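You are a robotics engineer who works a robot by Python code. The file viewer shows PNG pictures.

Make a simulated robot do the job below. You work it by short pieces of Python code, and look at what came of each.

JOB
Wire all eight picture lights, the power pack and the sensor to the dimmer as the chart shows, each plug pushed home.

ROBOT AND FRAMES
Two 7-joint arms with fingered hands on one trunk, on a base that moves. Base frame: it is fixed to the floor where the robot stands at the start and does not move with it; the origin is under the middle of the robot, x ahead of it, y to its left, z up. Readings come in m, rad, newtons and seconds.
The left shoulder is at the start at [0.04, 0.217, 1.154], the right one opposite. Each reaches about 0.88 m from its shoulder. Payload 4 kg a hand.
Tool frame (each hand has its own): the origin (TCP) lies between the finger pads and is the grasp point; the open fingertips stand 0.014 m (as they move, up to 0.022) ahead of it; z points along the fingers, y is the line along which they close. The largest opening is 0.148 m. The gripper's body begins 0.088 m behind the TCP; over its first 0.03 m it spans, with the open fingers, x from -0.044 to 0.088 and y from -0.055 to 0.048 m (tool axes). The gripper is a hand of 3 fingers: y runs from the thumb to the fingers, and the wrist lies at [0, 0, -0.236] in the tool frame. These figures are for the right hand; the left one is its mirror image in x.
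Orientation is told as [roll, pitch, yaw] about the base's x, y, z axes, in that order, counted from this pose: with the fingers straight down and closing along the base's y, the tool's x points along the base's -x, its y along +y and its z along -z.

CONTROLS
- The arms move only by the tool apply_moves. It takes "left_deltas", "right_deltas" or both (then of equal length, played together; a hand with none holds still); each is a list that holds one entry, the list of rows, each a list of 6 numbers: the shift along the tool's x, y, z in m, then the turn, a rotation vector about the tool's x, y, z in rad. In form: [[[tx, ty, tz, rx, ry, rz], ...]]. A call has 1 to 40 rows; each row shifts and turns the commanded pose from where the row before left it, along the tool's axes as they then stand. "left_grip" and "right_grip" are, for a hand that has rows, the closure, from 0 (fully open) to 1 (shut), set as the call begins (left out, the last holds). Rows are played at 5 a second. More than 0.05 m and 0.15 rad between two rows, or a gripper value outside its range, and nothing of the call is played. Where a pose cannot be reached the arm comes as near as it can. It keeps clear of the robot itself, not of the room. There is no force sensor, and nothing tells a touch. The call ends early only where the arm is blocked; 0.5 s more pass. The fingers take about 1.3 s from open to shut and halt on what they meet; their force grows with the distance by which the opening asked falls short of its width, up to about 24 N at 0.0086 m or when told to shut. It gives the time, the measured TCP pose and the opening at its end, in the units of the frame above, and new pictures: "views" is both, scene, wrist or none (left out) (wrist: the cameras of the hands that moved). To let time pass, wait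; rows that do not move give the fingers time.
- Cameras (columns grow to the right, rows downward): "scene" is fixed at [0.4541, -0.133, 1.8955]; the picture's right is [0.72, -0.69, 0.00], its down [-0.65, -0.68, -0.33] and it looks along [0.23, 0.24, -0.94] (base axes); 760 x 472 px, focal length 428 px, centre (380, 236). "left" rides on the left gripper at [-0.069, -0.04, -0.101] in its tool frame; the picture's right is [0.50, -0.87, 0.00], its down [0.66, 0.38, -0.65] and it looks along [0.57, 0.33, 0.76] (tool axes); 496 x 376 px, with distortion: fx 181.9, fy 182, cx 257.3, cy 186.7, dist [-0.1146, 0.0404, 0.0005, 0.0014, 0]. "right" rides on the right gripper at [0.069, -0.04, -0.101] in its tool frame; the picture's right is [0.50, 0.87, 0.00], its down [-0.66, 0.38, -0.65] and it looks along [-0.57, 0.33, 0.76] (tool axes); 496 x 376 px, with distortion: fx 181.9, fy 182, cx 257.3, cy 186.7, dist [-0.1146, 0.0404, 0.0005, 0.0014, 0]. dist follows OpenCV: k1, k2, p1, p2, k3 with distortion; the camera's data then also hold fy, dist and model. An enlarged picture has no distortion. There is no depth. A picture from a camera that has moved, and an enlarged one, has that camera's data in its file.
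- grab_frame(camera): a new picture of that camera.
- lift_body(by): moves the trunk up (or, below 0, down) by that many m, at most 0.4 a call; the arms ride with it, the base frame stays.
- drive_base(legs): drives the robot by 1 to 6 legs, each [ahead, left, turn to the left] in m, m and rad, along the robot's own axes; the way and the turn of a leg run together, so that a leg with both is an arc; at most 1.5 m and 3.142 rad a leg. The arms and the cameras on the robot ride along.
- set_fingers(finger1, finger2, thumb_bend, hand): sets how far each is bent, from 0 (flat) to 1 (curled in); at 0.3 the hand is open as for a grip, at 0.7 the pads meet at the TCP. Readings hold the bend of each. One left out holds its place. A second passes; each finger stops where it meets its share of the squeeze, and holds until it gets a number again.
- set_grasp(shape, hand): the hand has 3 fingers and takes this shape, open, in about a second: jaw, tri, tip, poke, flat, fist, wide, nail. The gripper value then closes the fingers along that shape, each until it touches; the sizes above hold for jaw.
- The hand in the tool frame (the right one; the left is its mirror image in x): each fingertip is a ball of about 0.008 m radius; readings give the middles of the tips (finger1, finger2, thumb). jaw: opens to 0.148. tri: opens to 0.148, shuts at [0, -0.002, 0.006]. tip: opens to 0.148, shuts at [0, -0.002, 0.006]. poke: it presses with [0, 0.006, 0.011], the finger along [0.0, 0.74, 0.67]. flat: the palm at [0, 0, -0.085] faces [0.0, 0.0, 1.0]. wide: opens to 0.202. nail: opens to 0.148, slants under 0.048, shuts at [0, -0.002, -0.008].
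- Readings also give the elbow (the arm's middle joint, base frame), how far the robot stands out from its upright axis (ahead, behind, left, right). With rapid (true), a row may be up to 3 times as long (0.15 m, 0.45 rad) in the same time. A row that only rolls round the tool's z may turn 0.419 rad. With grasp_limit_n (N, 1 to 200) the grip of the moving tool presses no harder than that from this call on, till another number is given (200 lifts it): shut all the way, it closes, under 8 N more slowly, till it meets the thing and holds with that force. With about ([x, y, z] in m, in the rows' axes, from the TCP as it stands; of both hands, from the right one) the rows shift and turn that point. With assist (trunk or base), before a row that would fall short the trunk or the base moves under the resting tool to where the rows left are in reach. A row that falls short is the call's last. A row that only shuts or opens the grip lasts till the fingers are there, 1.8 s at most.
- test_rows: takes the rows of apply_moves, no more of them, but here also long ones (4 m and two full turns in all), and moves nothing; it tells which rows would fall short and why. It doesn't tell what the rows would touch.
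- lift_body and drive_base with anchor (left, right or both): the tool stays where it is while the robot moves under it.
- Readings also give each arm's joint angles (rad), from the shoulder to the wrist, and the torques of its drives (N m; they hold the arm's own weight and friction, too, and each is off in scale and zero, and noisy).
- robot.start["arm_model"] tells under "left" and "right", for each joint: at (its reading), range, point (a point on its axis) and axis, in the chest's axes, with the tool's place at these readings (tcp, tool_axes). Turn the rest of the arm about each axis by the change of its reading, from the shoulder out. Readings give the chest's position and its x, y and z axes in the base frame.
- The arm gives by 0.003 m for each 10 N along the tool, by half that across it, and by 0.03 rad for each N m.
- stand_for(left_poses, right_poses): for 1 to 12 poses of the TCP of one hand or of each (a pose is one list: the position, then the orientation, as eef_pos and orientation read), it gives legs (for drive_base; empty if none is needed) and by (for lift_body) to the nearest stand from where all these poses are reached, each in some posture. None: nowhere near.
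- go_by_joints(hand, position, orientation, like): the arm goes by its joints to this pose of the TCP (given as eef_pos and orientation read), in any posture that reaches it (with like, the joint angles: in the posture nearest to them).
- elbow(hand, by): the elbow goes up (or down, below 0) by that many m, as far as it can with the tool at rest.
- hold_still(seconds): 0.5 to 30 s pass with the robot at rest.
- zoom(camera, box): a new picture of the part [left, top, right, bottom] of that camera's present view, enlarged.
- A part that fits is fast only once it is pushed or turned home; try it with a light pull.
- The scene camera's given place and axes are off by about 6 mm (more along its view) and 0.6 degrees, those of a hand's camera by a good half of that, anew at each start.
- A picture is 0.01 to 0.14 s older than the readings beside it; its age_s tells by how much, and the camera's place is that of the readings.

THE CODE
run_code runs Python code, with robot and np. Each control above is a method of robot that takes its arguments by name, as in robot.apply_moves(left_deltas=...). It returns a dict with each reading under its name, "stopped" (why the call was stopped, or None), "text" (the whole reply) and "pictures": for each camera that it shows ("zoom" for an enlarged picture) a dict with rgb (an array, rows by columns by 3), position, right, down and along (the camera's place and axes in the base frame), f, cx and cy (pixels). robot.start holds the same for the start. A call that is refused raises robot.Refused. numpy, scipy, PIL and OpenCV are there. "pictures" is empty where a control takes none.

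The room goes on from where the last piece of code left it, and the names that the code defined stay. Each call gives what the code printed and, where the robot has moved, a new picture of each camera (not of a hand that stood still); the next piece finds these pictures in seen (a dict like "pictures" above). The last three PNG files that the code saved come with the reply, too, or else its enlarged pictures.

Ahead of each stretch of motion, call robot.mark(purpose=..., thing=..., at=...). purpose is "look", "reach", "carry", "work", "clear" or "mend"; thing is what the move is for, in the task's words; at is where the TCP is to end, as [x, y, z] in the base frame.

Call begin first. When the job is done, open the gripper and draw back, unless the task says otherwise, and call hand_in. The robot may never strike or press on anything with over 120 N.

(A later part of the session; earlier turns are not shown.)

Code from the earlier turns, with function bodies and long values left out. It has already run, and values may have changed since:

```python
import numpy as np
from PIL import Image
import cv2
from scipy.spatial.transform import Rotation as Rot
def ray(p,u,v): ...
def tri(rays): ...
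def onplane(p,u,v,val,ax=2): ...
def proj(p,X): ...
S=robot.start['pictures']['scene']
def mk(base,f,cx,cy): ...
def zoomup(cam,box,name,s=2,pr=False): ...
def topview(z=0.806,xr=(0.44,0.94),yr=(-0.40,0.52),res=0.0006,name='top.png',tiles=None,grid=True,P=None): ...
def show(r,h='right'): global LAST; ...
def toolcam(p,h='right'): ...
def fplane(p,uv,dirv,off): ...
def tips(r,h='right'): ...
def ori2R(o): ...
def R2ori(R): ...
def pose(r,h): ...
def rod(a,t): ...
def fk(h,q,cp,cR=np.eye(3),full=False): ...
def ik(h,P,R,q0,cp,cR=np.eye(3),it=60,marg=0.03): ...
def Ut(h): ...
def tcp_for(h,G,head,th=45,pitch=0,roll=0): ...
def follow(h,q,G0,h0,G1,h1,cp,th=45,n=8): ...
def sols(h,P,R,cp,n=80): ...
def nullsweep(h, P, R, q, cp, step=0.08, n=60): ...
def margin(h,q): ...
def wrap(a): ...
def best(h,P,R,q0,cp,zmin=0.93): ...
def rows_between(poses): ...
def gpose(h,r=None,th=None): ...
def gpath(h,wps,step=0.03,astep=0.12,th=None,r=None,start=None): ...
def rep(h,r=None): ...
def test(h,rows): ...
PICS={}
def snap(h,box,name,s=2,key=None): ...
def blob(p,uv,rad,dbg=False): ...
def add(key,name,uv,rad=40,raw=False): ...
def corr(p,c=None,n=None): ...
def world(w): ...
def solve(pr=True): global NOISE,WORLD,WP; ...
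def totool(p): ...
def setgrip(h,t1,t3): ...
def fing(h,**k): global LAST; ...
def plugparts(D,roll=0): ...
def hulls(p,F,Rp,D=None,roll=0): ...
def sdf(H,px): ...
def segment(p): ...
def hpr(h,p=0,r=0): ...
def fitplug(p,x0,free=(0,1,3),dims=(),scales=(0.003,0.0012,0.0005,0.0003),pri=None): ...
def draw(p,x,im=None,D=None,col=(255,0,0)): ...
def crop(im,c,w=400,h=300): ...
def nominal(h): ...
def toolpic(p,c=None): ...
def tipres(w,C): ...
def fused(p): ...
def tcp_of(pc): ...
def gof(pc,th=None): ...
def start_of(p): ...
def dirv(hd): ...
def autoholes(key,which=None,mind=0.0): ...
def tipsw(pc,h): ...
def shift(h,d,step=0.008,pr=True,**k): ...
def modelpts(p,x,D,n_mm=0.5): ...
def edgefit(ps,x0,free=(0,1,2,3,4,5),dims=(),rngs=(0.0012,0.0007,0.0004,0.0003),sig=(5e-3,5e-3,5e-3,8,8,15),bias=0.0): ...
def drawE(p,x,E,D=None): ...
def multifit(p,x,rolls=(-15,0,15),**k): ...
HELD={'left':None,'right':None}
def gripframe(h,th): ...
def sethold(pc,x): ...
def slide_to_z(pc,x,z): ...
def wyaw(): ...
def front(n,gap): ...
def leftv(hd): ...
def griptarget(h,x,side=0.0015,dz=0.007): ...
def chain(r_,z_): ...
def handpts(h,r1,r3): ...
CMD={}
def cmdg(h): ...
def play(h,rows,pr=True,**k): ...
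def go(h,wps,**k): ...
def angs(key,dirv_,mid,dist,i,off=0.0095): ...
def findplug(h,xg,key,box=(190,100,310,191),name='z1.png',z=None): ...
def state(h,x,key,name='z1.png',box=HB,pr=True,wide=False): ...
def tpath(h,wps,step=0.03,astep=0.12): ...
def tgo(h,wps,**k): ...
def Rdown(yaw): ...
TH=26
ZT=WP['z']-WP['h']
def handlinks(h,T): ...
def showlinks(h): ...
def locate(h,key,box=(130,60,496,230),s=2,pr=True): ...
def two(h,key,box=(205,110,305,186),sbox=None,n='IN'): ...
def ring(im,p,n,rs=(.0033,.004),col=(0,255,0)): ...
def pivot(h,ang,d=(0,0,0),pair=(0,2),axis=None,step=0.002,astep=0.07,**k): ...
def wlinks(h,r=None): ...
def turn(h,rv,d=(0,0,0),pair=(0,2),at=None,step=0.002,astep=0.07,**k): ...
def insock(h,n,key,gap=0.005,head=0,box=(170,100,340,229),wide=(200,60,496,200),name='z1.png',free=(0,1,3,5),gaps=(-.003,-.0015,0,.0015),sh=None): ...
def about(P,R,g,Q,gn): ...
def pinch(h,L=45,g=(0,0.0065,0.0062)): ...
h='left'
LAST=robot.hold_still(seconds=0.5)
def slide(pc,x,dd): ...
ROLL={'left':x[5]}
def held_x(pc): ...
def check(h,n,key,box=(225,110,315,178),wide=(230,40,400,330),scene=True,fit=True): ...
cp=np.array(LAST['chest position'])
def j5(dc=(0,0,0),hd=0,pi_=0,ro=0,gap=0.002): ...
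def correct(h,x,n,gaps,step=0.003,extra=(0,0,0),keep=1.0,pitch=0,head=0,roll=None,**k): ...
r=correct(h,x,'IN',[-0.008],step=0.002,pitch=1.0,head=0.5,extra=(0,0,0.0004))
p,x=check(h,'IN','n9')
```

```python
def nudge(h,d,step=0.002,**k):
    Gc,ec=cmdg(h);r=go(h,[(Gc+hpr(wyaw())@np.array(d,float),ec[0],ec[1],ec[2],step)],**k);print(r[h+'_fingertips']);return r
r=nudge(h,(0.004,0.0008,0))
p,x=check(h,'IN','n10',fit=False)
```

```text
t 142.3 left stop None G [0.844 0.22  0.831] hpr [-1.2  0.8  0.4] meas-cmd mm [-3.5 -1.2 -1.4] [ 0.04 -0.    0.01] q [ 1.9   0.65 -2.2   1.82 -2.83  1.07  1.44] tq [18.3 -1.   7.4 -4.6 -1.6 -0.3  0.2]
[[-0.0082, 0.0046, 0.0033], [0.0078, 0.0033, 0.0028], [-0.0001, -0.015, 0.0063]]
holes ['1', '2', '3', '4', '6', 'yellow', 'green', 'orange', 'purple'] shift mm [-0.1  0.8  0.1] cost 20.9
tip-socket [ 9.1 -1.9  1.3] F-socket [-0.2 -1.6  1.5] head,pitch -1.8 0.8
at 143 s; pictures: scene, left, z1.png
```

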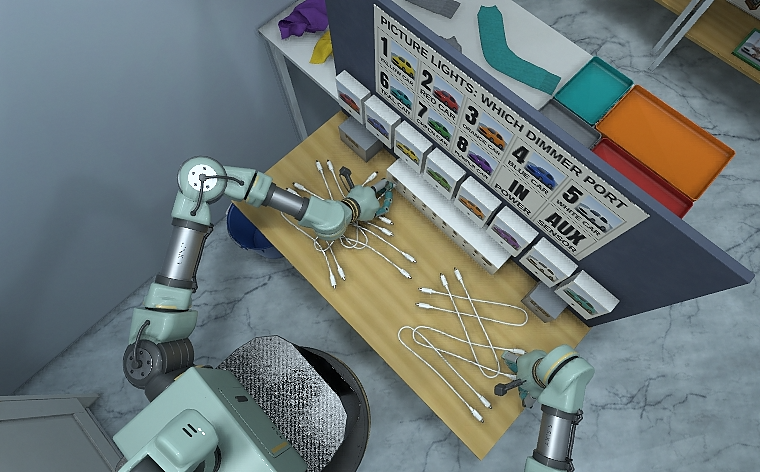

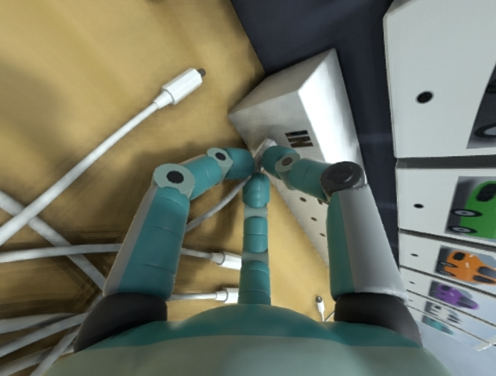

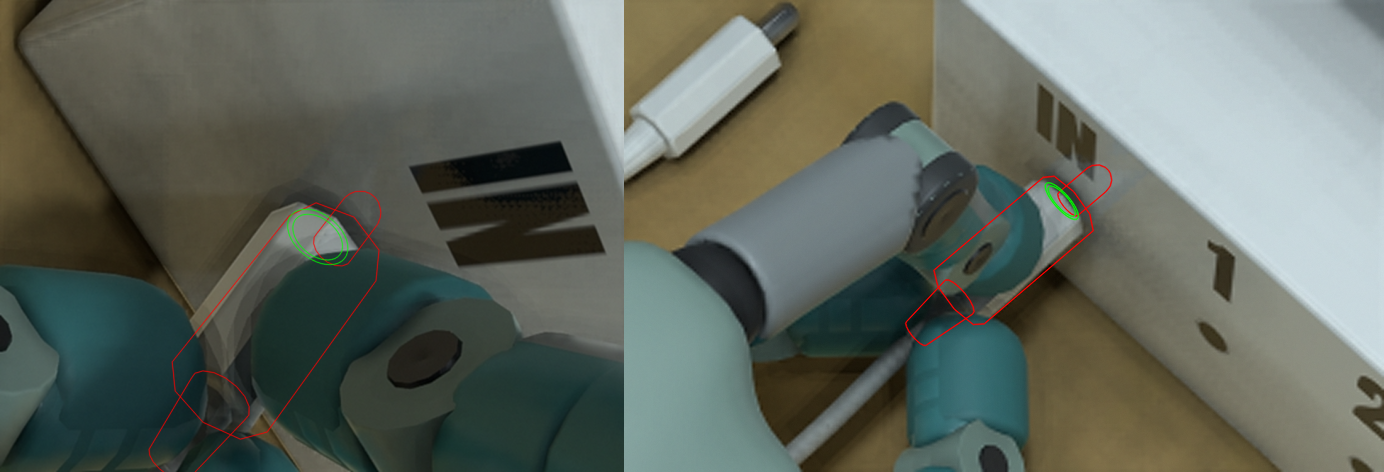

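```python
r=nudge(h,(0.005,0.0008,-0.0005))
p,x=check(h,'IN','n11',fit=False)
uv=proj(corr(dict(S,hand='scene')),WORLD['IN'])[0];b=snap('scene',[uv[0]-12,uv[1]-8,uv[0]+10,uv[1]+10],'z2.png',s=1)
```

```text
t 143.5 left stop None G [0.847 0.22  0.831] hpr [-1.2  0.9  0.4] meas-cmd mm [-5.6 -1.3 -0.4] [ 0.04  0.11 -0.05] q [ 1.89  0.65 -2.2   1.8  -2.81  1.06  1.43] tq [19.1 -0.5  7.7 -6.4 -2.  -0.3  0.1]
[[-0.0082, 0.0046, 0.0033], [0.0079, 0.0041, 0.0031], [-0.0001, -0.015, 0.0063]]
holes ['1', '2', '3', '4', 'yellow', 'green', 'orange', 'purple'] shift mm [-0.2  1.4 -0.3] cost 17.6
tip-socket [11.7 -1.2  1.6] F-socket [ 2.4 -0.9  1.8] head,pitch -1.8 0.9
at 144 s; pictures: scene, z1.png, z2.png
```

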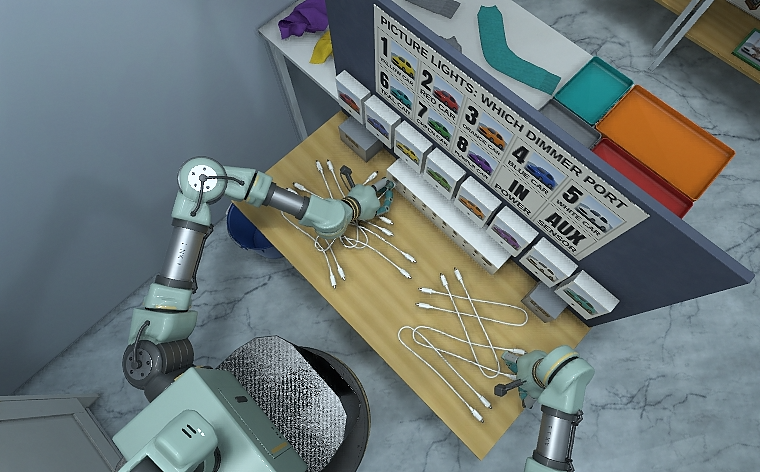

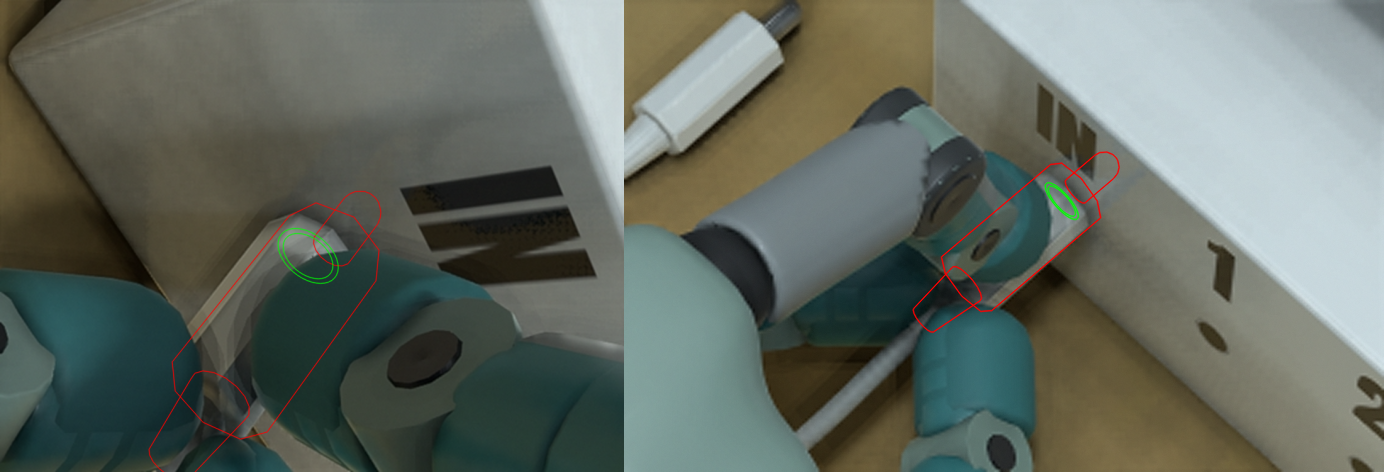

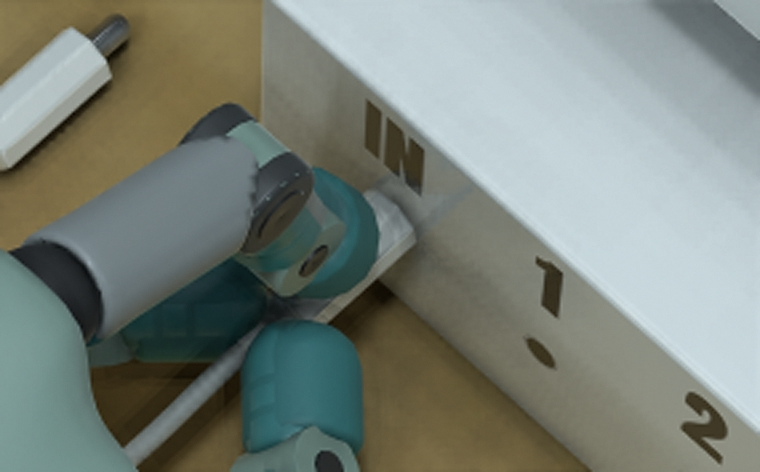

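```python
robot.mark(purpose='work',thing='light pull on the plug in the IN port',at=[0.808,0.222,0.836])
r=nudge(h,(-0.0105,0,0),step=0.004)
def home(h,n,key,name='z1.png',box=(225,110,315,178),wide=(230,40,400,330)):
    sh,q=locate(h,key+'w',box=wide)
    p=fused(snap(h,box,None,s=2,key=key));p['position']=p['position']+sh
    x=np.r_[WORLD[n],wyaw(),0,ROLL[h]]
    def mark(q):
        im=q['rgb'].copy();a=np.linspace(0,6.3,40)
        for u in proj(q,WORLD[n]+0.0061*np.stack([0*a,np.cos(a),np.sin(a)],1)):cv2.circle(im,tuple((u).astype(int)),1,(255,0,0),-1)
        return im
    uv=proj(corr(dict(S,hand='scene')),WORLD[n])[0];b=corr(snap('scene',[uv[0]-14,uv[1]-9,uv[0]+10,uv[1]+12],None,s=1,key=key+'s'))
    Image.fromarray(np.hstack([cv2.resize(mark(p),(624,472),interpolation=cv2.INTER_AREA),mark(b)])).save(name)
home(h,'IN','n12')
```

```text
t 144.4 left stop None G [0.845 0.221 0.83 ] hpr [-1.1  0.7  0.5] meas-cmd mm [ 2.5 -0.9 -1.6] [ 0.1  -0.06  0.07] q [ 1.89  0.66 -2.2   1.83 -2.84  1.08  1.44] tq [17.1  0.5  6.2 -1.7 -0.6  0.2  0.2]
[[-0.0075, 0.0024, 0.0035], [0.0079, 0.0018, 0.0041], [-0.0001, -0.015, 0.0063]]
holes ['1', '2', '3', '4', 'yellow', 'green', 'orange', 'purple'] shift mm [-0.2  1.4  0.7] cost 19.7
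at 144 s; pictures: scene, z1.png
```

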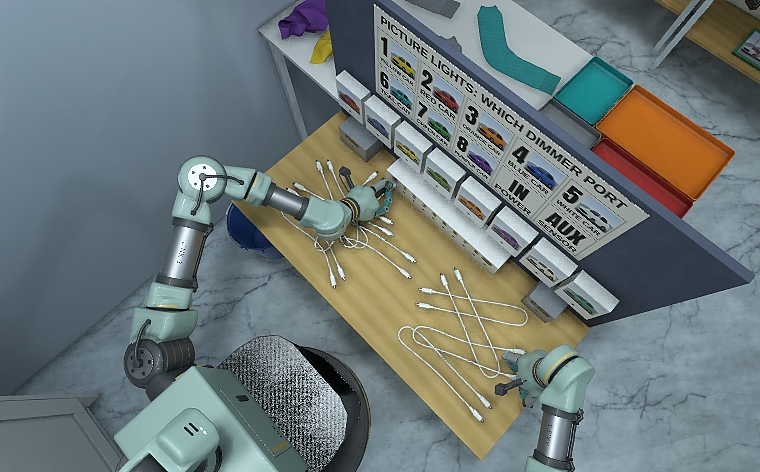

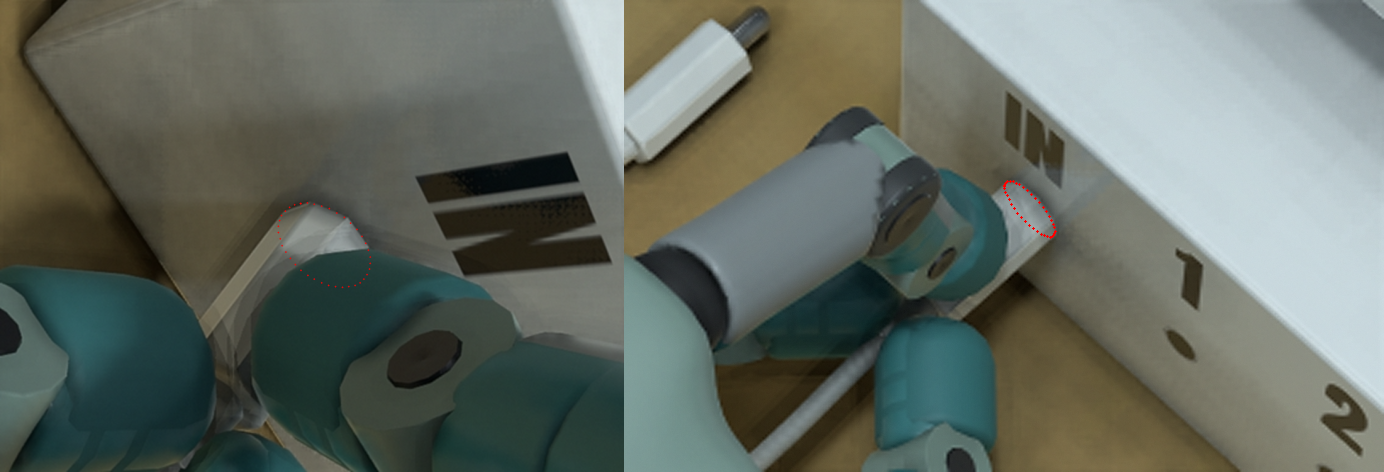

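```python
def flip(q):
    q=np.array(q,float);return np.r_[q[:4],wrap(q[4]+np.pi),-q[5],wrap(q[6]+np.pi)]
def postures(h,P,R,cp,zmin=0.95):
    """best margin in the present (+) and the flipped (-) wrist branch"""
    out={}
    for q0 in([1.5,0.75,-1.7,1.7,-2.6,1.2,1.2],[1.5,0.75,-1.7,1.7,-2.0,1.8,-1.0]):
        L=nullsweep(h,P,R,np.array(q0),cp,step=0.2,n=14)
        if L:break
    L=[np.r_[q[:4],wrap(q[4]),q[5],wrap(q[6])] for q in L if fk(h,q,cp,full=True)[2][3][2]>zmin]
    L+=[flip(q) for q in L]
    for s in(1,-1):
        M=[q for q in L if q[5]*s>0]
        if M:q=max(M,key=lambda q:min(margin(h,q),abs(q[5])));out[s]=(round(float(min(margin(h,q),abs(q[5]))),2),q.round(1))
    return out
for hh,ns in(('left',['POWER','1','3','5','7','red','blue','yellow','green','orange']),('right',['SENSOR','AUX','8','5','3','teal','white','purple','orange','green'])):
    old=HELD[hh];pinch(hh,55,g=(0,-0.016,0.031))
    for n in ns:
        o=postures(hh,*tcp_for(hh,front(n,0),wyaw(),TH),cp);print(hh,n,o.get(1),o.get(-1))
    HELD[hh]=old
```

```text
left POWER (0.23, array([ 1.7,  1.1, -1.9,  1.7, -2.6,  0.8,  0.9])) (0.71, array([ 1.6,  1.1, -1.8,  1.7,  0.5, -0.9, -2.3]))
left 1 (0.01, array([ 2. ,  0.5, -2.4,  1.8, -2.9,  1. ,  1.7])) (0.67, array([ 1.6,  0.7, -1.8,  1.8,  0.2, -1.3, -2. ]))
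left 3 (0.08, array([ 2. ,  0.3, -2.4,  1.8, -2.8,  1.1,  1.8])) (0.72, array([ 1.6,  0.5, -1.7,  1.8,  0.1, -1.5, -2. ]))
left 5 (0.18, array([ 2. ,  0.1, -2.4,  1.7, -2.7,  1.1,  1.8])) (0.74, array([ 1.5,  0.3, -1.6,  1.7,  0. , -1.6, -2.1]))
left 7 (0.24, array([ 1.9, -0. , -2.2,  1.5, -2.6,  1.2,  1.7])) (0.55, array([ 1.4,  0.1, -1.5,  1.5, -0.1, -1.7, -2.2]))
left red (0.65, array([ 1.8,  1. , -1.9,  1.5, -2.2,  0.8,  0.5])) (0.43, array([ 1.9,  1. , -2. ,  1.5,  1. , -0.7, -2.6]))
left blue (0.42, array([ 2. ,  0.8, -2.1,  1.6, -2.4,  0.8,  1. ])) (0.68, array([ 1.9,  0.9, -1.9,  1.6,  0.7, -1. , -2.3]))
left yellow (0.33, array([ 2. ,  0.6, -2.1,  1.7, -2.5,  1. ,  1.2])) (0.78, array([ 1.8,  0.7, -1.8,  1.7,  0.5, -1.2, -2.2]))
left green (0.34, array([ 2.1,  0.3, -2.2,  1.6, -2.5,  1. ,  1.4])) (0.81, array([ 1.8,  0.5, -1.8,  1.6,  0.4, -1.4, -2.1]))
left orange (0.38, array([ 2. ,  0.1, -2.1,  1.5, -2.5,  1.2,  1.3])) (0.61, array([ 1.6,  0.2, -1.5,  1.5,  0.2, -1.6, -2.3]))
right SENSOR (0.04, array([ 1.9,  0.8, -2.2,  1.8, -2.8,  1. ,  1.4])) (0.7, array([ 1.6,  0.9, -1.8,  1.8,  0.3, -1.1, -2.1]))
right AUX (0.1, array([ 2. ,  0.3, -2.4,  1.8, -2.8,  1.1,  1.8])) (0.74, array([ 1.6,  0.5, -1.7,  1.8,  0.1, -1.5, -2. ]))
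right 8 (0.14, array([ 2. ,  0.2, -2.4,  1.7, -2.7,  1.1,  1.8])) (0.79, array([ 1.5,  0.4, -1.6,  1.7,  0.1, -1.6, -2.1]))
right 5 (0.25, array([ 1.9, -0. , -2.2,  1.5, -2.6,  1.2,  1.7])) (0.51, array([ 1.4,  0.1, -1.5,  1.5, -0.1, -1.7, -2.2]))
right 3 (0.21, array([ 1.8, -0.2, -2.1,  1.3, -2.6,  1.3,  1.5])) (0.31, array([ 1.5, -0.1, -1.6,  1.3,  0. , -1.7, -2.1]))
right teal (0.43, array([ 2. ,  0.8, -2.1,  1.6, -2.4,  0.8,  1. ])) (0.69, array([ 1.8,  0.8, -1.9,  1.6,  0.7, -1. , -2.3]))
right white (0.34, array([ 2. ,  0.6, -2.1,  1.7, -2.5,  1. ,  1.2])) (0.78, array([ 1.8,  0.7, -1.7,  1.7,  0.5, -1.2, -2.2]))
right purple (0.35, array([ 2.1,  0.3, -2.2,  1.6, -2.5,  1. ,  1.4])) (0.81, array([ 1.8,  0.4, -1.8,  1.6,  0.4, -1.4, -2.1]))
right orange (0.4, array([ 2. ,  0.1, -2.1,  1.4, -2.5,  1.2,  1.3])) (0.57, array([ 1.6,  0.2, -1.5,  1.4,  0.2, -1.6, -2.3]))
right green (0.25, array([ 1.8, -0.1, -1.8,  1.1, -2.6,  1.4,  1.1])) (0.27, array([ 1.6, -0.1, -1.5,  1.1,  0.2, -1.6, -2.3]))
at 144 s; pictures: none, as the robot has not moved
```

```python
old=HELD['left'];pinch('left',45)
for pos in((0.75,0.12),(0.6,0.14),(0.68,0.38),(0.75,-0.05)):
    for hd in(-120,-90,-60,-30,0,30,60,90):
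        o=postures('left',*tcp_for('left',np.r_[pos,0.81],hd,TH),cp,zmin=0.93);print(pos,hd,o.get(1),o.get(-1))
HELD['left']=old
```

```text
(0.75, 0.12) -120 None None
(0.75, 0.12) -90 (0.98, array([ 1.5,  0.6, -1.5,  1.1, -1.3,  1.4, -1.6])) (0.98, array([ 1.5,  0.6, -1.5,  1.1,  1.8, -1.4,  1.5]))
(0.75, 0.12) -60 (0.94, array([ 1.3,  0.7, -1.2,  1.6, -1.9,  1.2, -0.6])) (0.51, array([ 1.8,  0.7, -2. ,  1.6,  1.9, -0.6,  2.5]))
(0.75, 0.12) -30 (0.49, array([ 1.8,  0.7, -2. ,  1.9, -2.4,  0.8,  0.8])) (0.6, array([ 1.7,  0.7, -1.9,  1.9,  0.8, -0.8, -2.4]))
(0.75, 0.12) 0 (0.25, array([ 2. ,  0.4, -2.3,  1.9, -2.6,  1.1,  1.6])) (0.6, array([ 1.8,  0.5, -2. ,  1.9,  0.4, -1.4, -1.9]))
(0.75, 0.12) 30 (0.34, array([ 1.9,  0.2, -2.2,  1.7, -2.5,  1.6,  1.7])) (0.72, array([ 1.6,  0.3, -1.7,  1.7,  0.1, -2.1, -2. ]))
(0.75, 0.12) 60 (0.41, array([ 1.8,  0. , -2.1,  1.3, -2.5,  2. ,  1.6])) (0.48, array([ 1.7,  0.1, -1.9,  1.3,  0.3, -2.3, -1.8]))
(0.75, 0.12) 90 (0.18, array([ 1.6, -0.2, -2.1,  0.5, -2.6,  2.4,  1.3])) (0.21, array([ 1.5, -0.2, -1.7,  0.5, -0.1, -2.6, -2.1]))
(0.6, 0.14) -120 (1.03, array([ 1.4,  0.8, -1.4,  1.5, -1.5,  1.8, -2. ])) (1.03, array([ 1.4,  0.8, -1.4,  1.5,  1.7, -1.8,  1.2]))
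(0.6, 0.14) -90 (0.66, array([ 1.2,  0.9, -1.1,  1.9, -1.6,  1.4, -1.2])) (0.66, array([ 1.2,  0.9, -1.1,  1.9,  1.5, -1.4,  2. ]))
(0.6, 0.14) -60 (0.32, array([ 2. ,  1. , -2.2,  2.2, -1.8,  0.5,  0.1])) (0.11, array([ 1.1,  1. , -1.1,  2.2,  1.1, -1.1,  2.9]))
(0.6, 0.14) -30 (0.07, array([ 1.9,  0.9, -2.1,  2.4, -2.8,  1.1,  1.1])) (0.07, array([ 2.1,  0.8, -2.4,  2.4,  0.2, -0.9, -1.7]))
(0.6, 0.14) 0 None None
(0.6, 0.14) 30 (0.21, array([ 2. ,  0.2, -2.2,  2.3, -2.6,  1.9,  2. ])) (0.21, array([ 1.7,  0.4, -1.8,  2.3, -0. , -2.5, -1.7]))
(0.6, 0.14) 60 (0.42, array([ 1.9,  0.1, -2.1,  2. , -2.4,  2.2,  2. ])) (0.54, array([ 1.9,  0.2, -2. ,  2. ,  0.6, -2.3, -1.2]))
(0.6, 0.14) 90 (0.47, array([ 1.9,  0.1, -2.1,  1.6, -2.3,  2.3,  2.1])) (0.47, array([ 1.9,  0.1, -2.1,  1.6,  0.9, -2.3, -1. ]))
(0.68, 0.38) -120 None None
(0.68, 0.38) -90 (0.71, array([ 1.4,  0.9, -1.4,  0.9, -1.5,  2. , -2.3])) (0.84, array([ 1.5,  1. , -1.6,  0.9,  1.7, -1.9,  0.8]))
(0.68, 0.38) -60 (1.08, array([ 1. ,  1.2, -0.8,  1.4, -1.6,  1.5, -1.4])) (1.08, array([ 1. ,  1.2, -0.8,  1.4,  1.5, -1.5,  1.8]))
(0.68, 0.38) -30 (0.67, array([ 1.7,  1.4, -1.8,  1.8, -1.7,  0.8, -0.3])) (0.25, array([ 0.8,  1.3, -0.7,  1.8,  1.1, -1.1,  2.8]))
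(0.68, 0.38) 0 (0.29, array([ 2. ,  1.2, -2.3,  2.1, -2.6,  1. ,  0.9])) (0.42, array([ 1.9,  1.3, -2.1,  2.1,  0.6, -1. , -2.3]))
(0.68, 0.38) 30 (0.11, array([ 2.1,  0.9, -2.4,  2.1, -2.8,  1.4,  1.5])) (0.4, array([ 1.9,  1. , -2.1,  2.1,  0.3, -1.6, -1.9]))
(0.68, 0.38) 60 (0.24, array([ 2. ,  0.7, -2.3,  1.9, -2.6,  1.8,  1.7])) (0.61, array([ 1.7,  0.8, -1.9,  1.9,  0.2, -2.2, -1.8]))
(0.68, 0.38) 90 (0.35, array([ 1.9,  0.5, -2.2,  1.5, -2.5,  2.2,  1.7])) (0.51, array([ 1.8,  0.6, -2. ,  1.5,  0.4, -2.4, -1.6]))
(0.75, -0.05) -120 None None
(0.75, -0.05) -90 (0.68, array([ 1.5,  0.3, -1.5,  1. , -1.4,  1.2, -1.3])) (0.68, array([ 1.5,  0.3, -1.5,  1. ,  1.8, -1.2,  1.8]))
(0.75, -0.05) -60 (0.8, array([ 1.5,  0.4, -1.6,  1.5, -1.9,  0.8, -0.1])) (0.21, array([ 1.9,  0.2, -2.3,  1.5,  2.3, -0.2,  2.8]))
(0.75, -0.05) -30 (0.42, array([ 1.9,  0.2, -2.1,  1.7, -2.4,  0.8,  1.2])) (0.71, array([ 1.6,  0.3, -1.8,  1.7,  0.6, -1.1, -2.3]))
(0.75, -0.05) 0 (0.37, array([ 1.9, -0. , -2.2,  1.6, -2.4,  1.2,  1.6])) (0.51, array([ 1.5,  0.1, -1.5,  1.6,  0.1, -1.9, -2.2]))
(0.75, -0.05) 30 (0.23, array([ 1.3, -0.2, -1.3,  1.3,  2.6,  2.5,  0.7])) (0.26, array([ 1.5, -0.1, -1.5,  1.3, -0.1, -2.3, -2.2]))
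(0.75, -0.05) 60 None None
(0.75, -0.05) 90 None None
at 144 s; pictures: none, as the robot has not moved
```

```python
import itertools,time
T_={'left':[('POWER',),('1',),('4',),('7',),('red',),('yellow',),('orange',),(.79,.29,5),(.77,.18,-75),(.73,.07,-80),(.6,.15,-95),(.68,.40,80),(.76,.37,50)],
    'right':[('SENSOR',),('AUX',),('5',),('teal',),('purple',),(.78,-.09,65),(.70,-.07,128),(.74,-.29,-53),(.6,-.31,-88)]}
def marg1(h,P,R,cp,zmin=0.93):
    for q0 in([1.6,0.7,-1.8,1.7,-2.6,1.2,1.2],[1.5,0.75,-1.5,1.3,-1.6,1.4,-1.0],[1.7,0.3,-2.,1.3,-2.5,2.1,1.6]):
        L=nullsweep(h,P,R,np.array(q0),cp,step=0.25,n=7)
        if L:break
    L=[np.r_[q[:4],wrap(q[4]),q[5],wrap(q[6])] for q in L if fk(h,q,cp,full=True)[2][3][2]>zmin]
    L+=[flip(q) for q in L];L=[q for q in L if q[5]>0 and q[4]<0]
    return max([min(margin(h,q),q[5]) for q in L]) if L else -1
sav=dict(HELD);t0=time.time()
for dx,dz in[(0,0),(0,-.06),(0,-.11),(-.05,0),(-.05,-.06),(-.05,-.11),(-.09,-.06)]:
    o=[]
    for hh in T_:
        for t in T_[hh]:
            if len(t)==1:pinch(hh,55,g=(0,-0.016,0.031));PR=tcp_for(hh,front(t[0],0.01),wyaw(),TH)
            else:pinch(hh,45);PR=tcp_for(hh,np.r_[t[:2],0.81],t[2],TH)
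            o.append(marg1(hh,*PR,cp+[dx,0,dz]))
    print(dx,dz,np.round(o,2),round(time.time()-t0))
HELD.update(sav)
```

```text
0 0 [ 0.21 -0.01  0.12  0.24  0.61  0.31  0.36  0.33  1.12  1.03  0.73  0.26  0.28  0.02  0.08  0.25  0.41  0.32  1.02  0.42  0.31  0.34] 2
0 -0.06 [0.38 0.16 0.23 0.34 0.71 0.44 0.5  0.43 1.12 1.03 0.73 0.32 0.28 0.2  0.22 0.35 0.55 0.47 1.02 0.42 0.32 0.4 ] 4
0 -0.11 [0.51 0.28 0.33 0.39 0.77 0.54 0.54 0.54 1.06 1.02 0.76 0.32 0.35 0.35 0.32 0.39 0.61 0.52 1.01 0.35 0.38 0.4 ] 6
-0.05 0 [ 0.35  0.11  0.19  0.29  0.76  0.44  0.47  0.43  0.73  0.9   0.96  0.31  0.3   0.15  0.17  0.29  0.54  0.43  0.88 -1.    0.32  0.34] 8
-0.05 -0.06 [ 0.51  0.27  0.3   0.36  0.78  0.52  0.48  0.55  0.73  0.9   0.96  0.36  0.36  0.32  0.29  0.37  0.61  0.5   0.88 -1.    0.36  0.4 ] 10
-0.05 -0.11 [ 0.57  0.38  0.39  0.43  0.8   0.63  0.49  0.56  0.68  0.89  0.99  0.33  0.42  0.43  0.39  0.4   0.67  0.58  0.87 -1.    0.42  0.37] 13
-0.09 -0.06 [ 0.6   0.35  0.37  0.38  0.84  0.63  0.43  0.56 -1.    0.71  1.15  0.37  0.43  0.43  0.37  0.35  0.7   0.58  0.6  -1.    0.41  0.38] 15
at 144 s; pictures: none, as the robot has not moved
```

```python
SC=corr(dict(S,hand='scene'))
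def splug(xy,hd,key='sp',name=None,z=None):
    """plug on the table, from the scene camera; xy = guess of its front face"""
    X=np.r_[xy,ZT+0.006 if z is None else z];uv=proj(SC,X-0.008*dirv(hd))[0]
    b=corr(snap('scene',[uv[0]-20,uv[1]-14,uv[0]+20,uv[1]+14],None,s=2,key=key))
    x,D,e=fitplug(b,np.r_[X,hd,0,0],scales=(0.005,0.003,0.0012,0.0006));x,D,e,E=multifit(b,x,free=(0,1,3,5))
    im=drawE(b,x,E[0]);c=proj(b,x[:3]-0.012*dirv(x[3]))[0].astype(int);im=im[max(0,c[1]-300):c[1]+300,max(0,c[0]-350):c[0]+350]
    if name:Image.fromarray(im).save(name)
    print('scene plug',x.round(4).tolist(),e[:2]);return x,im
def survey(name='top.png',xr=(0.46,0.92),yr=(-0.42,0.52),res=0.0006,z=0.806):
    return topview(z=z,name=name,xr=xr,yr=yr,res=res,P=lambda p:corr(dict(p,hand='scene')))
TV=survey()
```

```text
at 144 s; pictures: top.png
```

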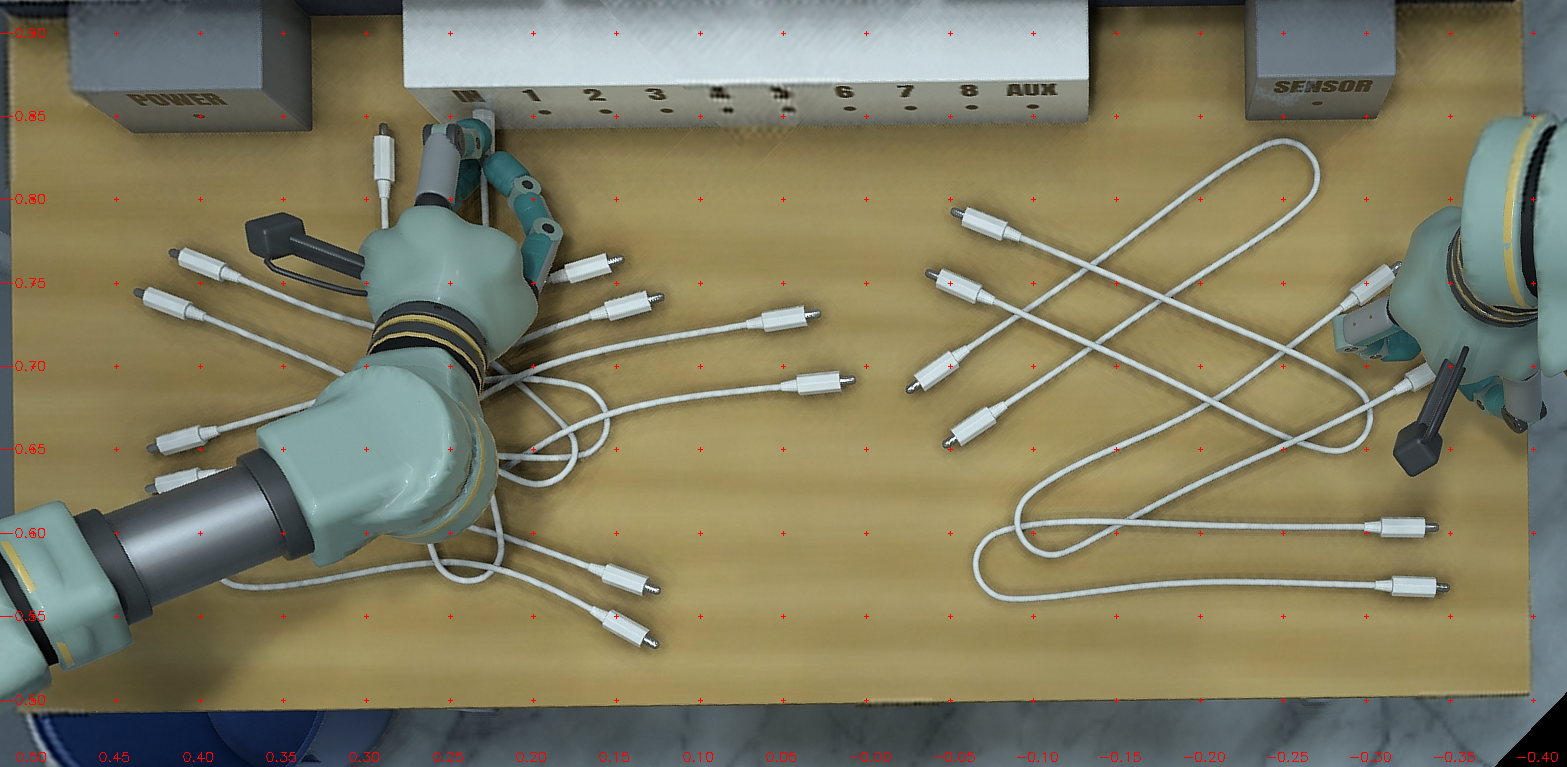

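```python
xC,im=splug((0.837,0.29),0,name='z2.png')
GBK=0.0315
def gtarget(x,z=0.0088):
    G=x[:3]-GBK*dirv(x[3]);G[2]=ZT+z;return G
def fl(v):return [round(float(a),4) for a in v]
def letgo(h,thing):
    pinch(h,45);G,e=cmdg(h)
    robot.mark(purpose='clear',thing=thing,at=fl(CMD[h][0]+[-0.01,0,0.04]))
    r=play(h,[[0.]*6]*3,pr=False,**{h+'_grip':0.87});return G,e
G0,e0=letgo(h,'plug in the IN port')
G=gtarget(xC)
robot.mark(purpose='reach',thing='other plug of the IN cable',at=fl(tcp_for(h,G,xC[3],TH)[0]))
r=go(h,[(G0+[-0.006,0,0.022],e0[0],e0[1],e0[2],0.01),(G0*.5+G*.5+[-0.012,0,0.042],xC[3],e0[1]/2,0,0.02),(G-0.008*dirv(xC[3])+[0,0,0.03],xC[3],0,0,0.015)])
r=robot.lift_body(by=-0.09,anchor='both');LAST=r;print(r['text'])
for hh in('left','right'):print(hh,((pose(r,hh)[0]-CMD[hh][0])*1000).round(1));CMD[hh]=pose(r,hh)
```

```text
scene plug [0.8365, 0.2894, 0.8074, 0.5233, 0.0, 19.8043] (0.35, [163])
t 147.9 left stop None G [0.796 0.289 0.838] hpr [ 0.6 -0.3 -0.1] meas-cmd mm [-1.4  0.1 -1.9] [ 0.06 -0.26 -0.06] q [ 1.99  0.79 -2.21  1.76 -2.41  0.93  1.07] tq [15.6 -2.4  6.8 -2.5 -0.5 -0.3  0.2]
time_s: 149.9
left_eef_pos: [0.7967, 0.2885, 0.8498]
left_orientation: [-0.792, 0.001, 1.581]
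left_finger_gap: 0.0195
left_shape: jaw
left_bend: [0.65, 0.65, 0.65]
left_fingertips: [[-0.0149, 0.0087, 0.0066], [0.0146, 0.0086, 0.006], [-0.0001, -0.0175, 0.0063]]
left_joint angles: [2.178, 0.778, -2.199, 1.719, -2.157, 1.005, 0.845]
left_joint torques: [14.88, -3.32, 6.61, -2.78, -0.53, -0.44, 0.19]
left_elbow: [0.4069, 0.4562, 1.0682]
right_eef_pos: [0.699, -0.3353, 0.8744]
right_orientation: [0.002, 0.004, -0.946]
right_finger_gap: 0.0258
right_shape: nail
right_bend: [0.69, 0.69, 0.56]
right_fingertips: [[0.018, 0.0098, -0.0089], [-0.0183, 0.0099, -0.008], [0.0005, -0.0212, -0.0081]]
right_joint angles: [1.951, 0.716, -1.637, 1.18, -2.232, 2.332, 2.14]
right_joint torques: [20.51, -2.41, 5.45, -0.88, -0.4, 0.07, -0.1]
right_elbow: [0.4429, -0.4354, 1.032]
trunk travel left (down, up): [-0.095, 0.411]
robot x, y, heading: [0.1343, -0.003, 0.003]
stands out: [0.694, 0.276, 0.536, 0.5]
chest position: [0.1347, 0.0006, 0.9236]
chest axes: [[1.0, 0.0008, -0.0048], [-0.0008, 1.0, 0.0], [0.0048, 0.0, 1.0]]
left [-0.5 -0.6  0.6]
right [ 0.  -2.1  2.5]
at 150 s; pictures: scene, left, z2.png
```

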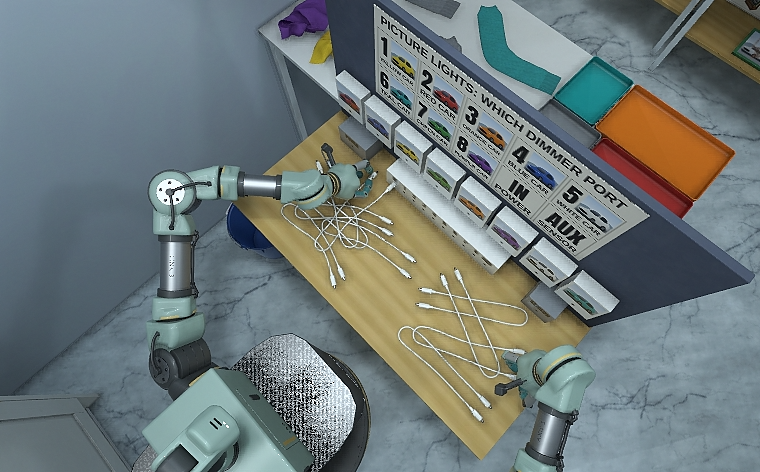

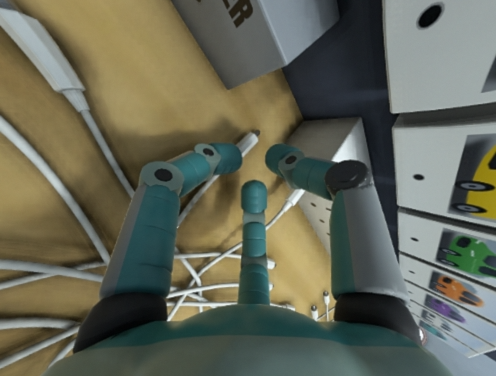

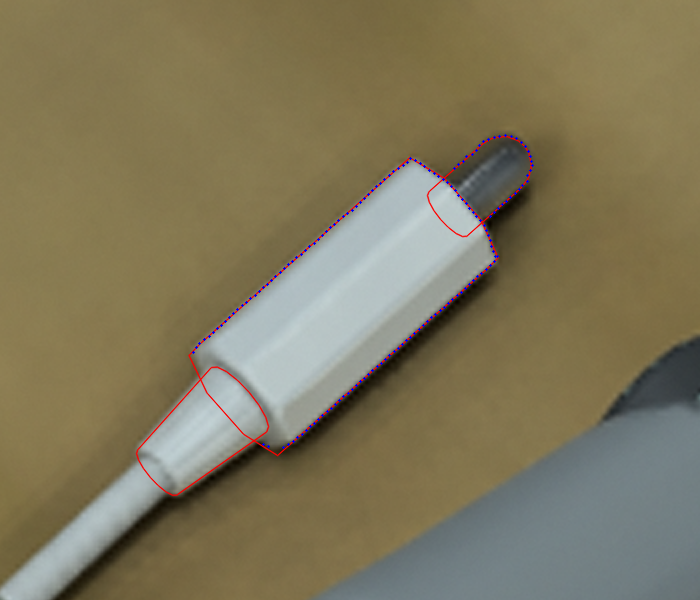

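```python
GBK=0.032
def look(h,xg,key,box=(200,105,320,196),name='z2.png'):
    if h=='right':box=(496-box[2]+18,box[1],496-box[0]+18,box[3])
    p=fused(snap(h,box,None,s=2,key=key));x=np.array(xg,float)
    x,D,e=fitplug(p,x,scales=(0.0012,0.0006,0.0003));x,D,e,E=multifit(p,x,free=(0,1,3,5))
    print('hand plug',x.round(4).tolist(),e[:2],'vs guess',((x-xg)*[1e3,1e3,1e3,1,1,0]).round(1))
    if name:Image.fromarray(drawE(p,x,E[0])).save(name)
    return p,x
def down(h,x,p=None,z=0.0085,roll=0,grip=0.905):
    Gc,ec=cmdg(h);Gm,em=gof(p) if p is not None else gpose(h);off=0.7*(Gc-Gm);eo=ec-em;G=gtarget(x,z)+off;a=(x[3]+eo[0],eo[1],roll+eo[2])
    rows=gpath(h,[(G+[0,0,0.011]-0.002*dirv(x[3]),*a,0.008),(G+[0,0,0.0015],*a,0.004),(G,*a,0.001)],start=cmdg(h))
    r=play(h,rows,**{h+'_grip':grip});return r
p,x=look(h,xC,'c1')
r=down(h,x,p);tips(r,h)
p,x=look(h,x,'c2',name='z1.png');print(((tipsw(p,h)-x[:3])@hpr(x[3],x[4])*1000).round(1).tolist())
```

```text
hand plug [0.8361, 0.2906, 0.8074, 0.5802, 0.0, -22.1633] (0.42, [129]) vs guess [-0.4  1.2  0.   0.1  0.  -0. ]
t 151.5 left stop None G [0.805 0.29  0.809] hpr [ 0.6  0.2 -0.5] meas-cmd mm [ 0.   0.3 -1.6] [ 0.13  0.33 -0.4 ] q [ 2.1   0.78 -2.19  1.7  -2.2   0.97  0.89] tq [15.4 -2.2  6.6 -2.5 -0.4 -0.3  0.2]
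bend [0.66, 0.66, 0.66] r [0.015 0.015 0.015] z [0.006 0.005 0.005] pair dist 0.0259
hand plug [0.8365, 0.2911, 0.8074, 0.4855, 0.0, -25.213] (0.32, [99]) vs guess [ 0.4  0.4  0.  -0.1  0.  -0. ]
[[-32.7, 12.5, 1.8], [-33.2, -13.2, 2.3], [-17.1, -0.1, 18.2]]
at 152 s; pictures: scene, left, z2.png, z1.png
```

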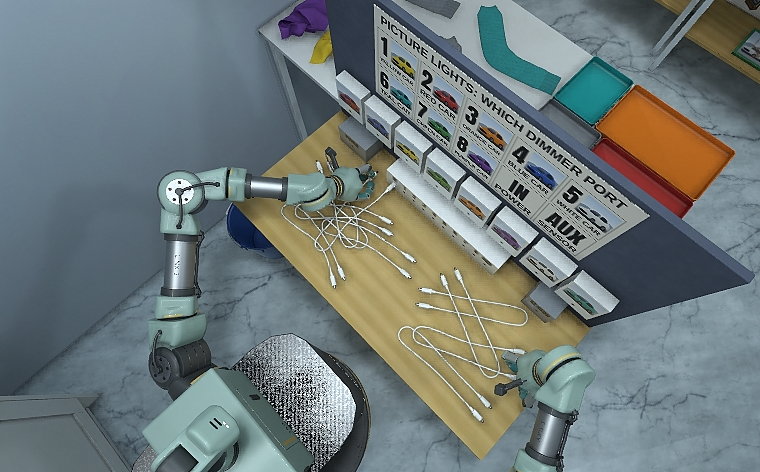

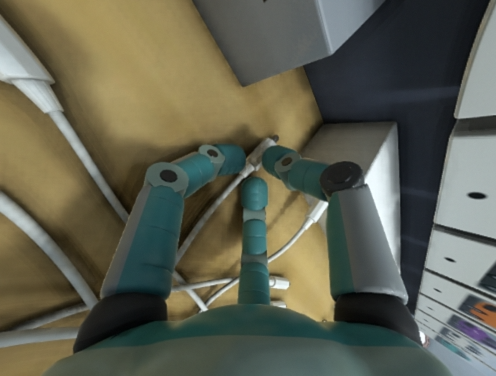

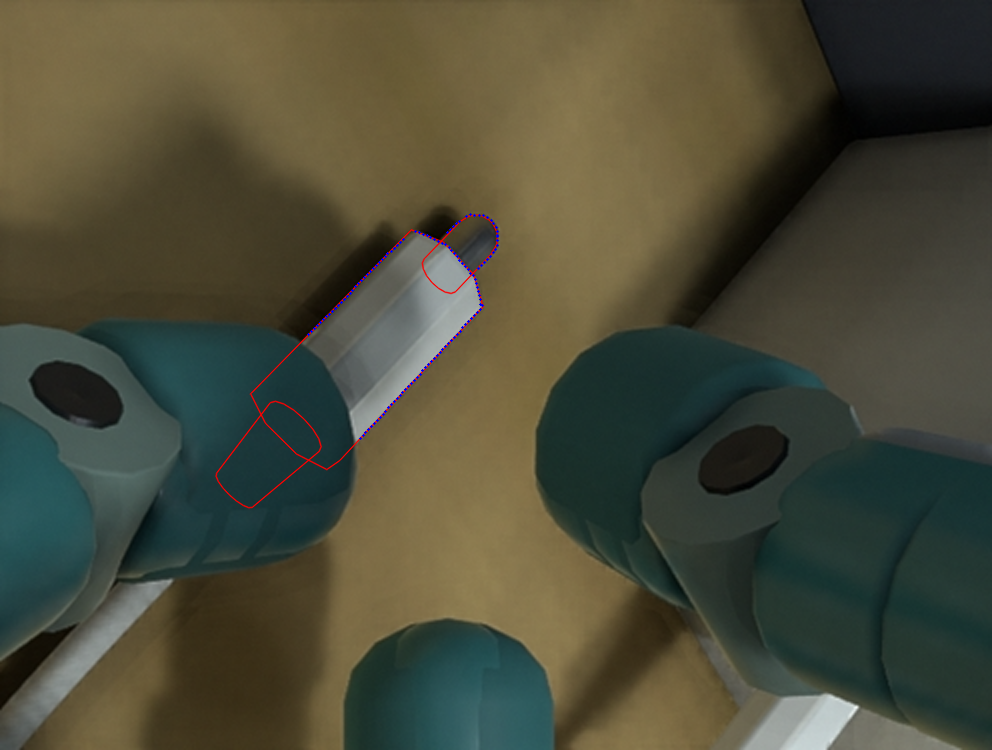

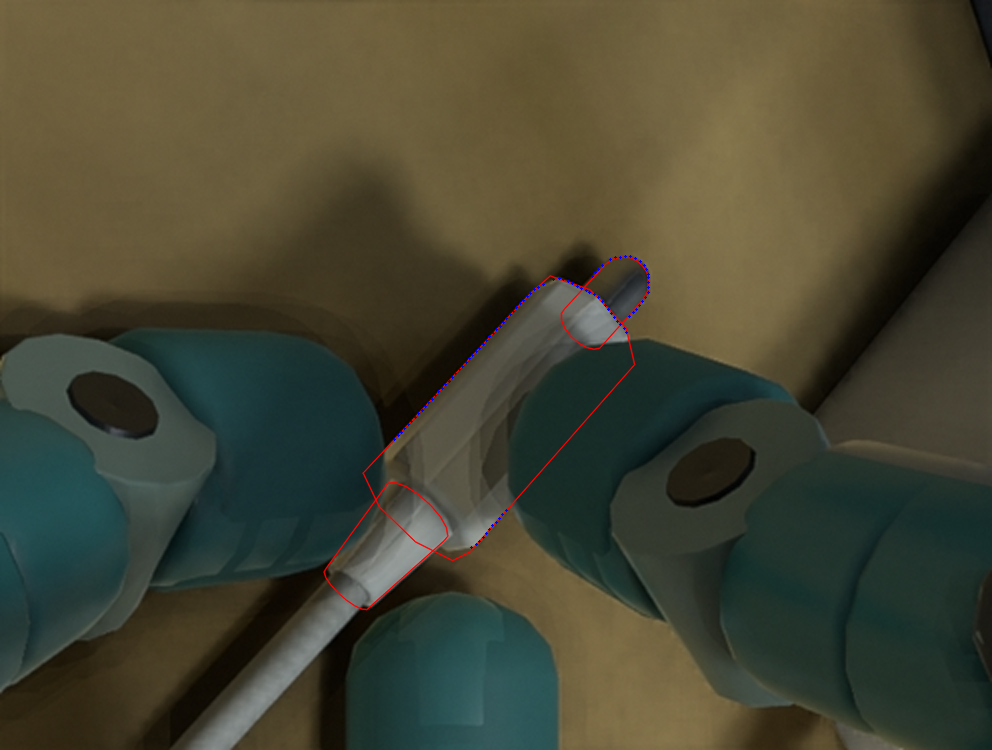

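```python
pn=fused(PICS['n8']);_o=HELD['left']
def tool_x(pc,x):
    P,R=tcp_of(pc);return R.T@(x[:3]-P),R.T@hpr(x[3],x[4],x[5])
def world_x(pc,t):
    P,R=tcp_of(pc);return np.r_[P+R@t[0],Rot.from_matrix(R@t[1]).as_euler('ZYX',degrees=True)]
def inhand(h,key,roll=0,box=(222,112,312,180),name='z2.png',x0=None,aim=(0.8,1.8)):
    if h=='right':box=(496-box[2]+18,box[1],496-box[0]+18,box[3])
    p=fused(snap(h,box,None,s=2,key=key));Tw=tipsw(p,h);gm=(Tw[0]+Tw[1])/2;P,R=tcp_of(p)
    t=np.radians(45);f=np.array([0,-np.cos(t),np.sin(t)]);up=np.array([0,-np.sin(t),-np.cos(t)]);A=R@np.stack([f,np.cross(up,f),up],1);R_=[]
    for dh,dp in((0,10),(-4,10),(4,10),(0,5),(0,15)):
        W=A@hpr(dh,dp);e=Rot.from_matrix(W).as_euler('ZYX',degrees=True)
        for ro in(roll,roll+22):R_.append(edgefit(p,np.r_[gm+W@[0.0325,0,-0.0018],e[0],e[1],ro],sig=(2e-3,2e-3,2e-3,5,5,25),rngs=(0.002,0.0012,0.0007,0.0004,0.0003)))
    x,D,e,E=min(R_,key=lambda a:(a[2][0]+.1)/a[2][1][0]**2)
    W=hpr(x[3],x[4]);v=x[:3]-p['position'];v/=np.linalg.norm(v);m=(gm-x[:3])@W;vv=v@W;s=1 if h=='left' else -1
    dd=(m[1:]-np.array([s*aim[0],aim[1]])*1e-3)@vv[1:]/(vv[1:]@vv[1:]);x=slide(p,x,dd)
    rel=Rot.from_matrix(A.T@W).as_euler('ZYX',degrees=True)
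    print('in hand: yaw,pitch',rel[:2].round(1),'fit',e[:2],'slid',round(dd*1e3,1),'tips',(((Tw-x[:3])@W)*1000).round(1).tolist(),'low point',round((x[2]-0.0059-ZT)*1e3,1))
    if name:Image.fromarray(drawE(p,x,E[0])).save(name)
    Wn=A@hpr(rel[0],rel[1]);HELD[h]=(R.T@(x[:3]-P),R.T@Wn);ROLL[h]=Rot.from_matrix(Wn.T@hpr(x[3],x[4],x[5])).as_rotvec(degrees=True)[0]
    return p,x
r=fing(h,finger1=0.8,finger2=0.8);print(r['left_fingertips'])
p,x=inhand(h,'c3',roll=x[5])
```

```text
bend [0.72, 0.72, 0.66] r [0.007 0.007 0.015] z [0.002 0.002 0.005] pair dist 0.0171
[[-0.0074, -0.0004, 0.0023], [0.0071, -0.0008, 0.0016], [0.0, -0.0155, 0.0053]]
in hand: yaw,pitch [ 2.1 -1.8] fit (0.11, [83]) slid -8.1 tips [[-30.9, 5.8, 2.7], [-31.6, -8.6, 3.6], [-18.1, -2.0, 11.0]] low point 7.6
at 153 s; pictures: scene, left, z2.png
```

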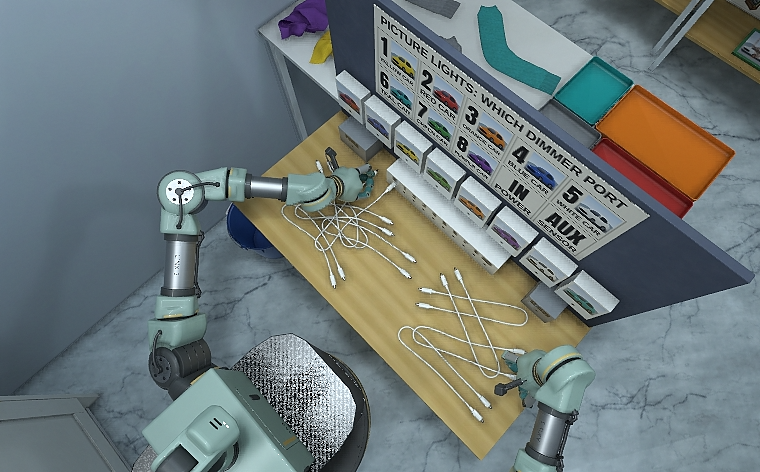

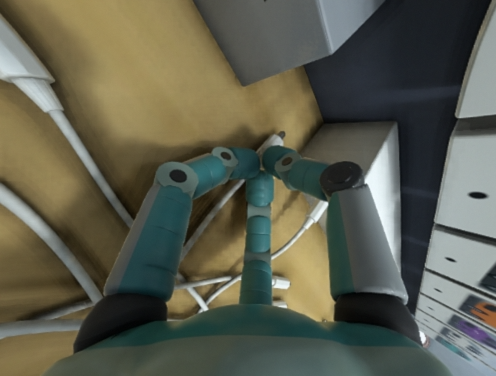

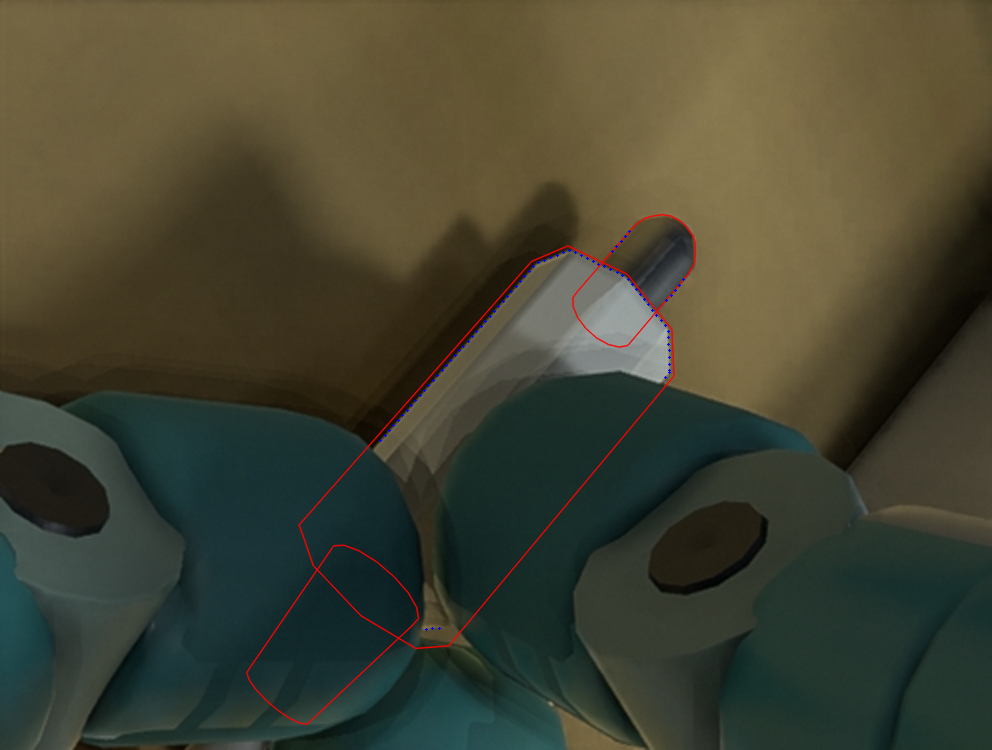

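```python
pinch(h,45);Gc,ec=cmdg(h)
robot.mark(purpose='mend',thing='other plug of the IN cable, missed pinch',at=fl(CMD[h][0]+[0.003,0,-0.002]))
r=go(h,[(Gc+[0,0,0.003],ec[0],ec[1],ec[2],0.001)],left_grip=0.885);tips(r,h)
p,x=look(h,np.r_[xC[:3]+[0.005,0.001,0],0.5,0,0],'c4',name='z1.png');print(((tipsw(p,h)-x[:3])@hpr(x[3],x[4])*1000).round(1).tolist())
```

```text
t 154.2 left stop None G [0.804 0.291 0.812] hpr [ 0.6  0.3 -0.1] meas-cmd mm [-0.1  1.  -1.7] [ 0.07  0.38 -0.06] q [ 2.11  0.78 -2.19  1.7  -2.2   0.97  0.88] tq [16.2 -2.3  6.6 -2.6 -0.4 -0.3  0.2]
bend [0.66, 0.66, 0.65] r [0.016 0.016 0.017] z [0.006 0.006 0.006] pair dist 0.0283
hand plug [0.8386, 0.2911, 0.8074, 2.9421, 0.0, -23.0395] (0.28, [107]) vs guess [-2.9  0.6  0.   2.4  0.  -0. ]
[[-34.5, 15.2, 3.1], [-35.4, -13.2, 3.7], [-18.0, 1.0, 21.2]]
at 154 s; pictures: scene, left, z1.png
```

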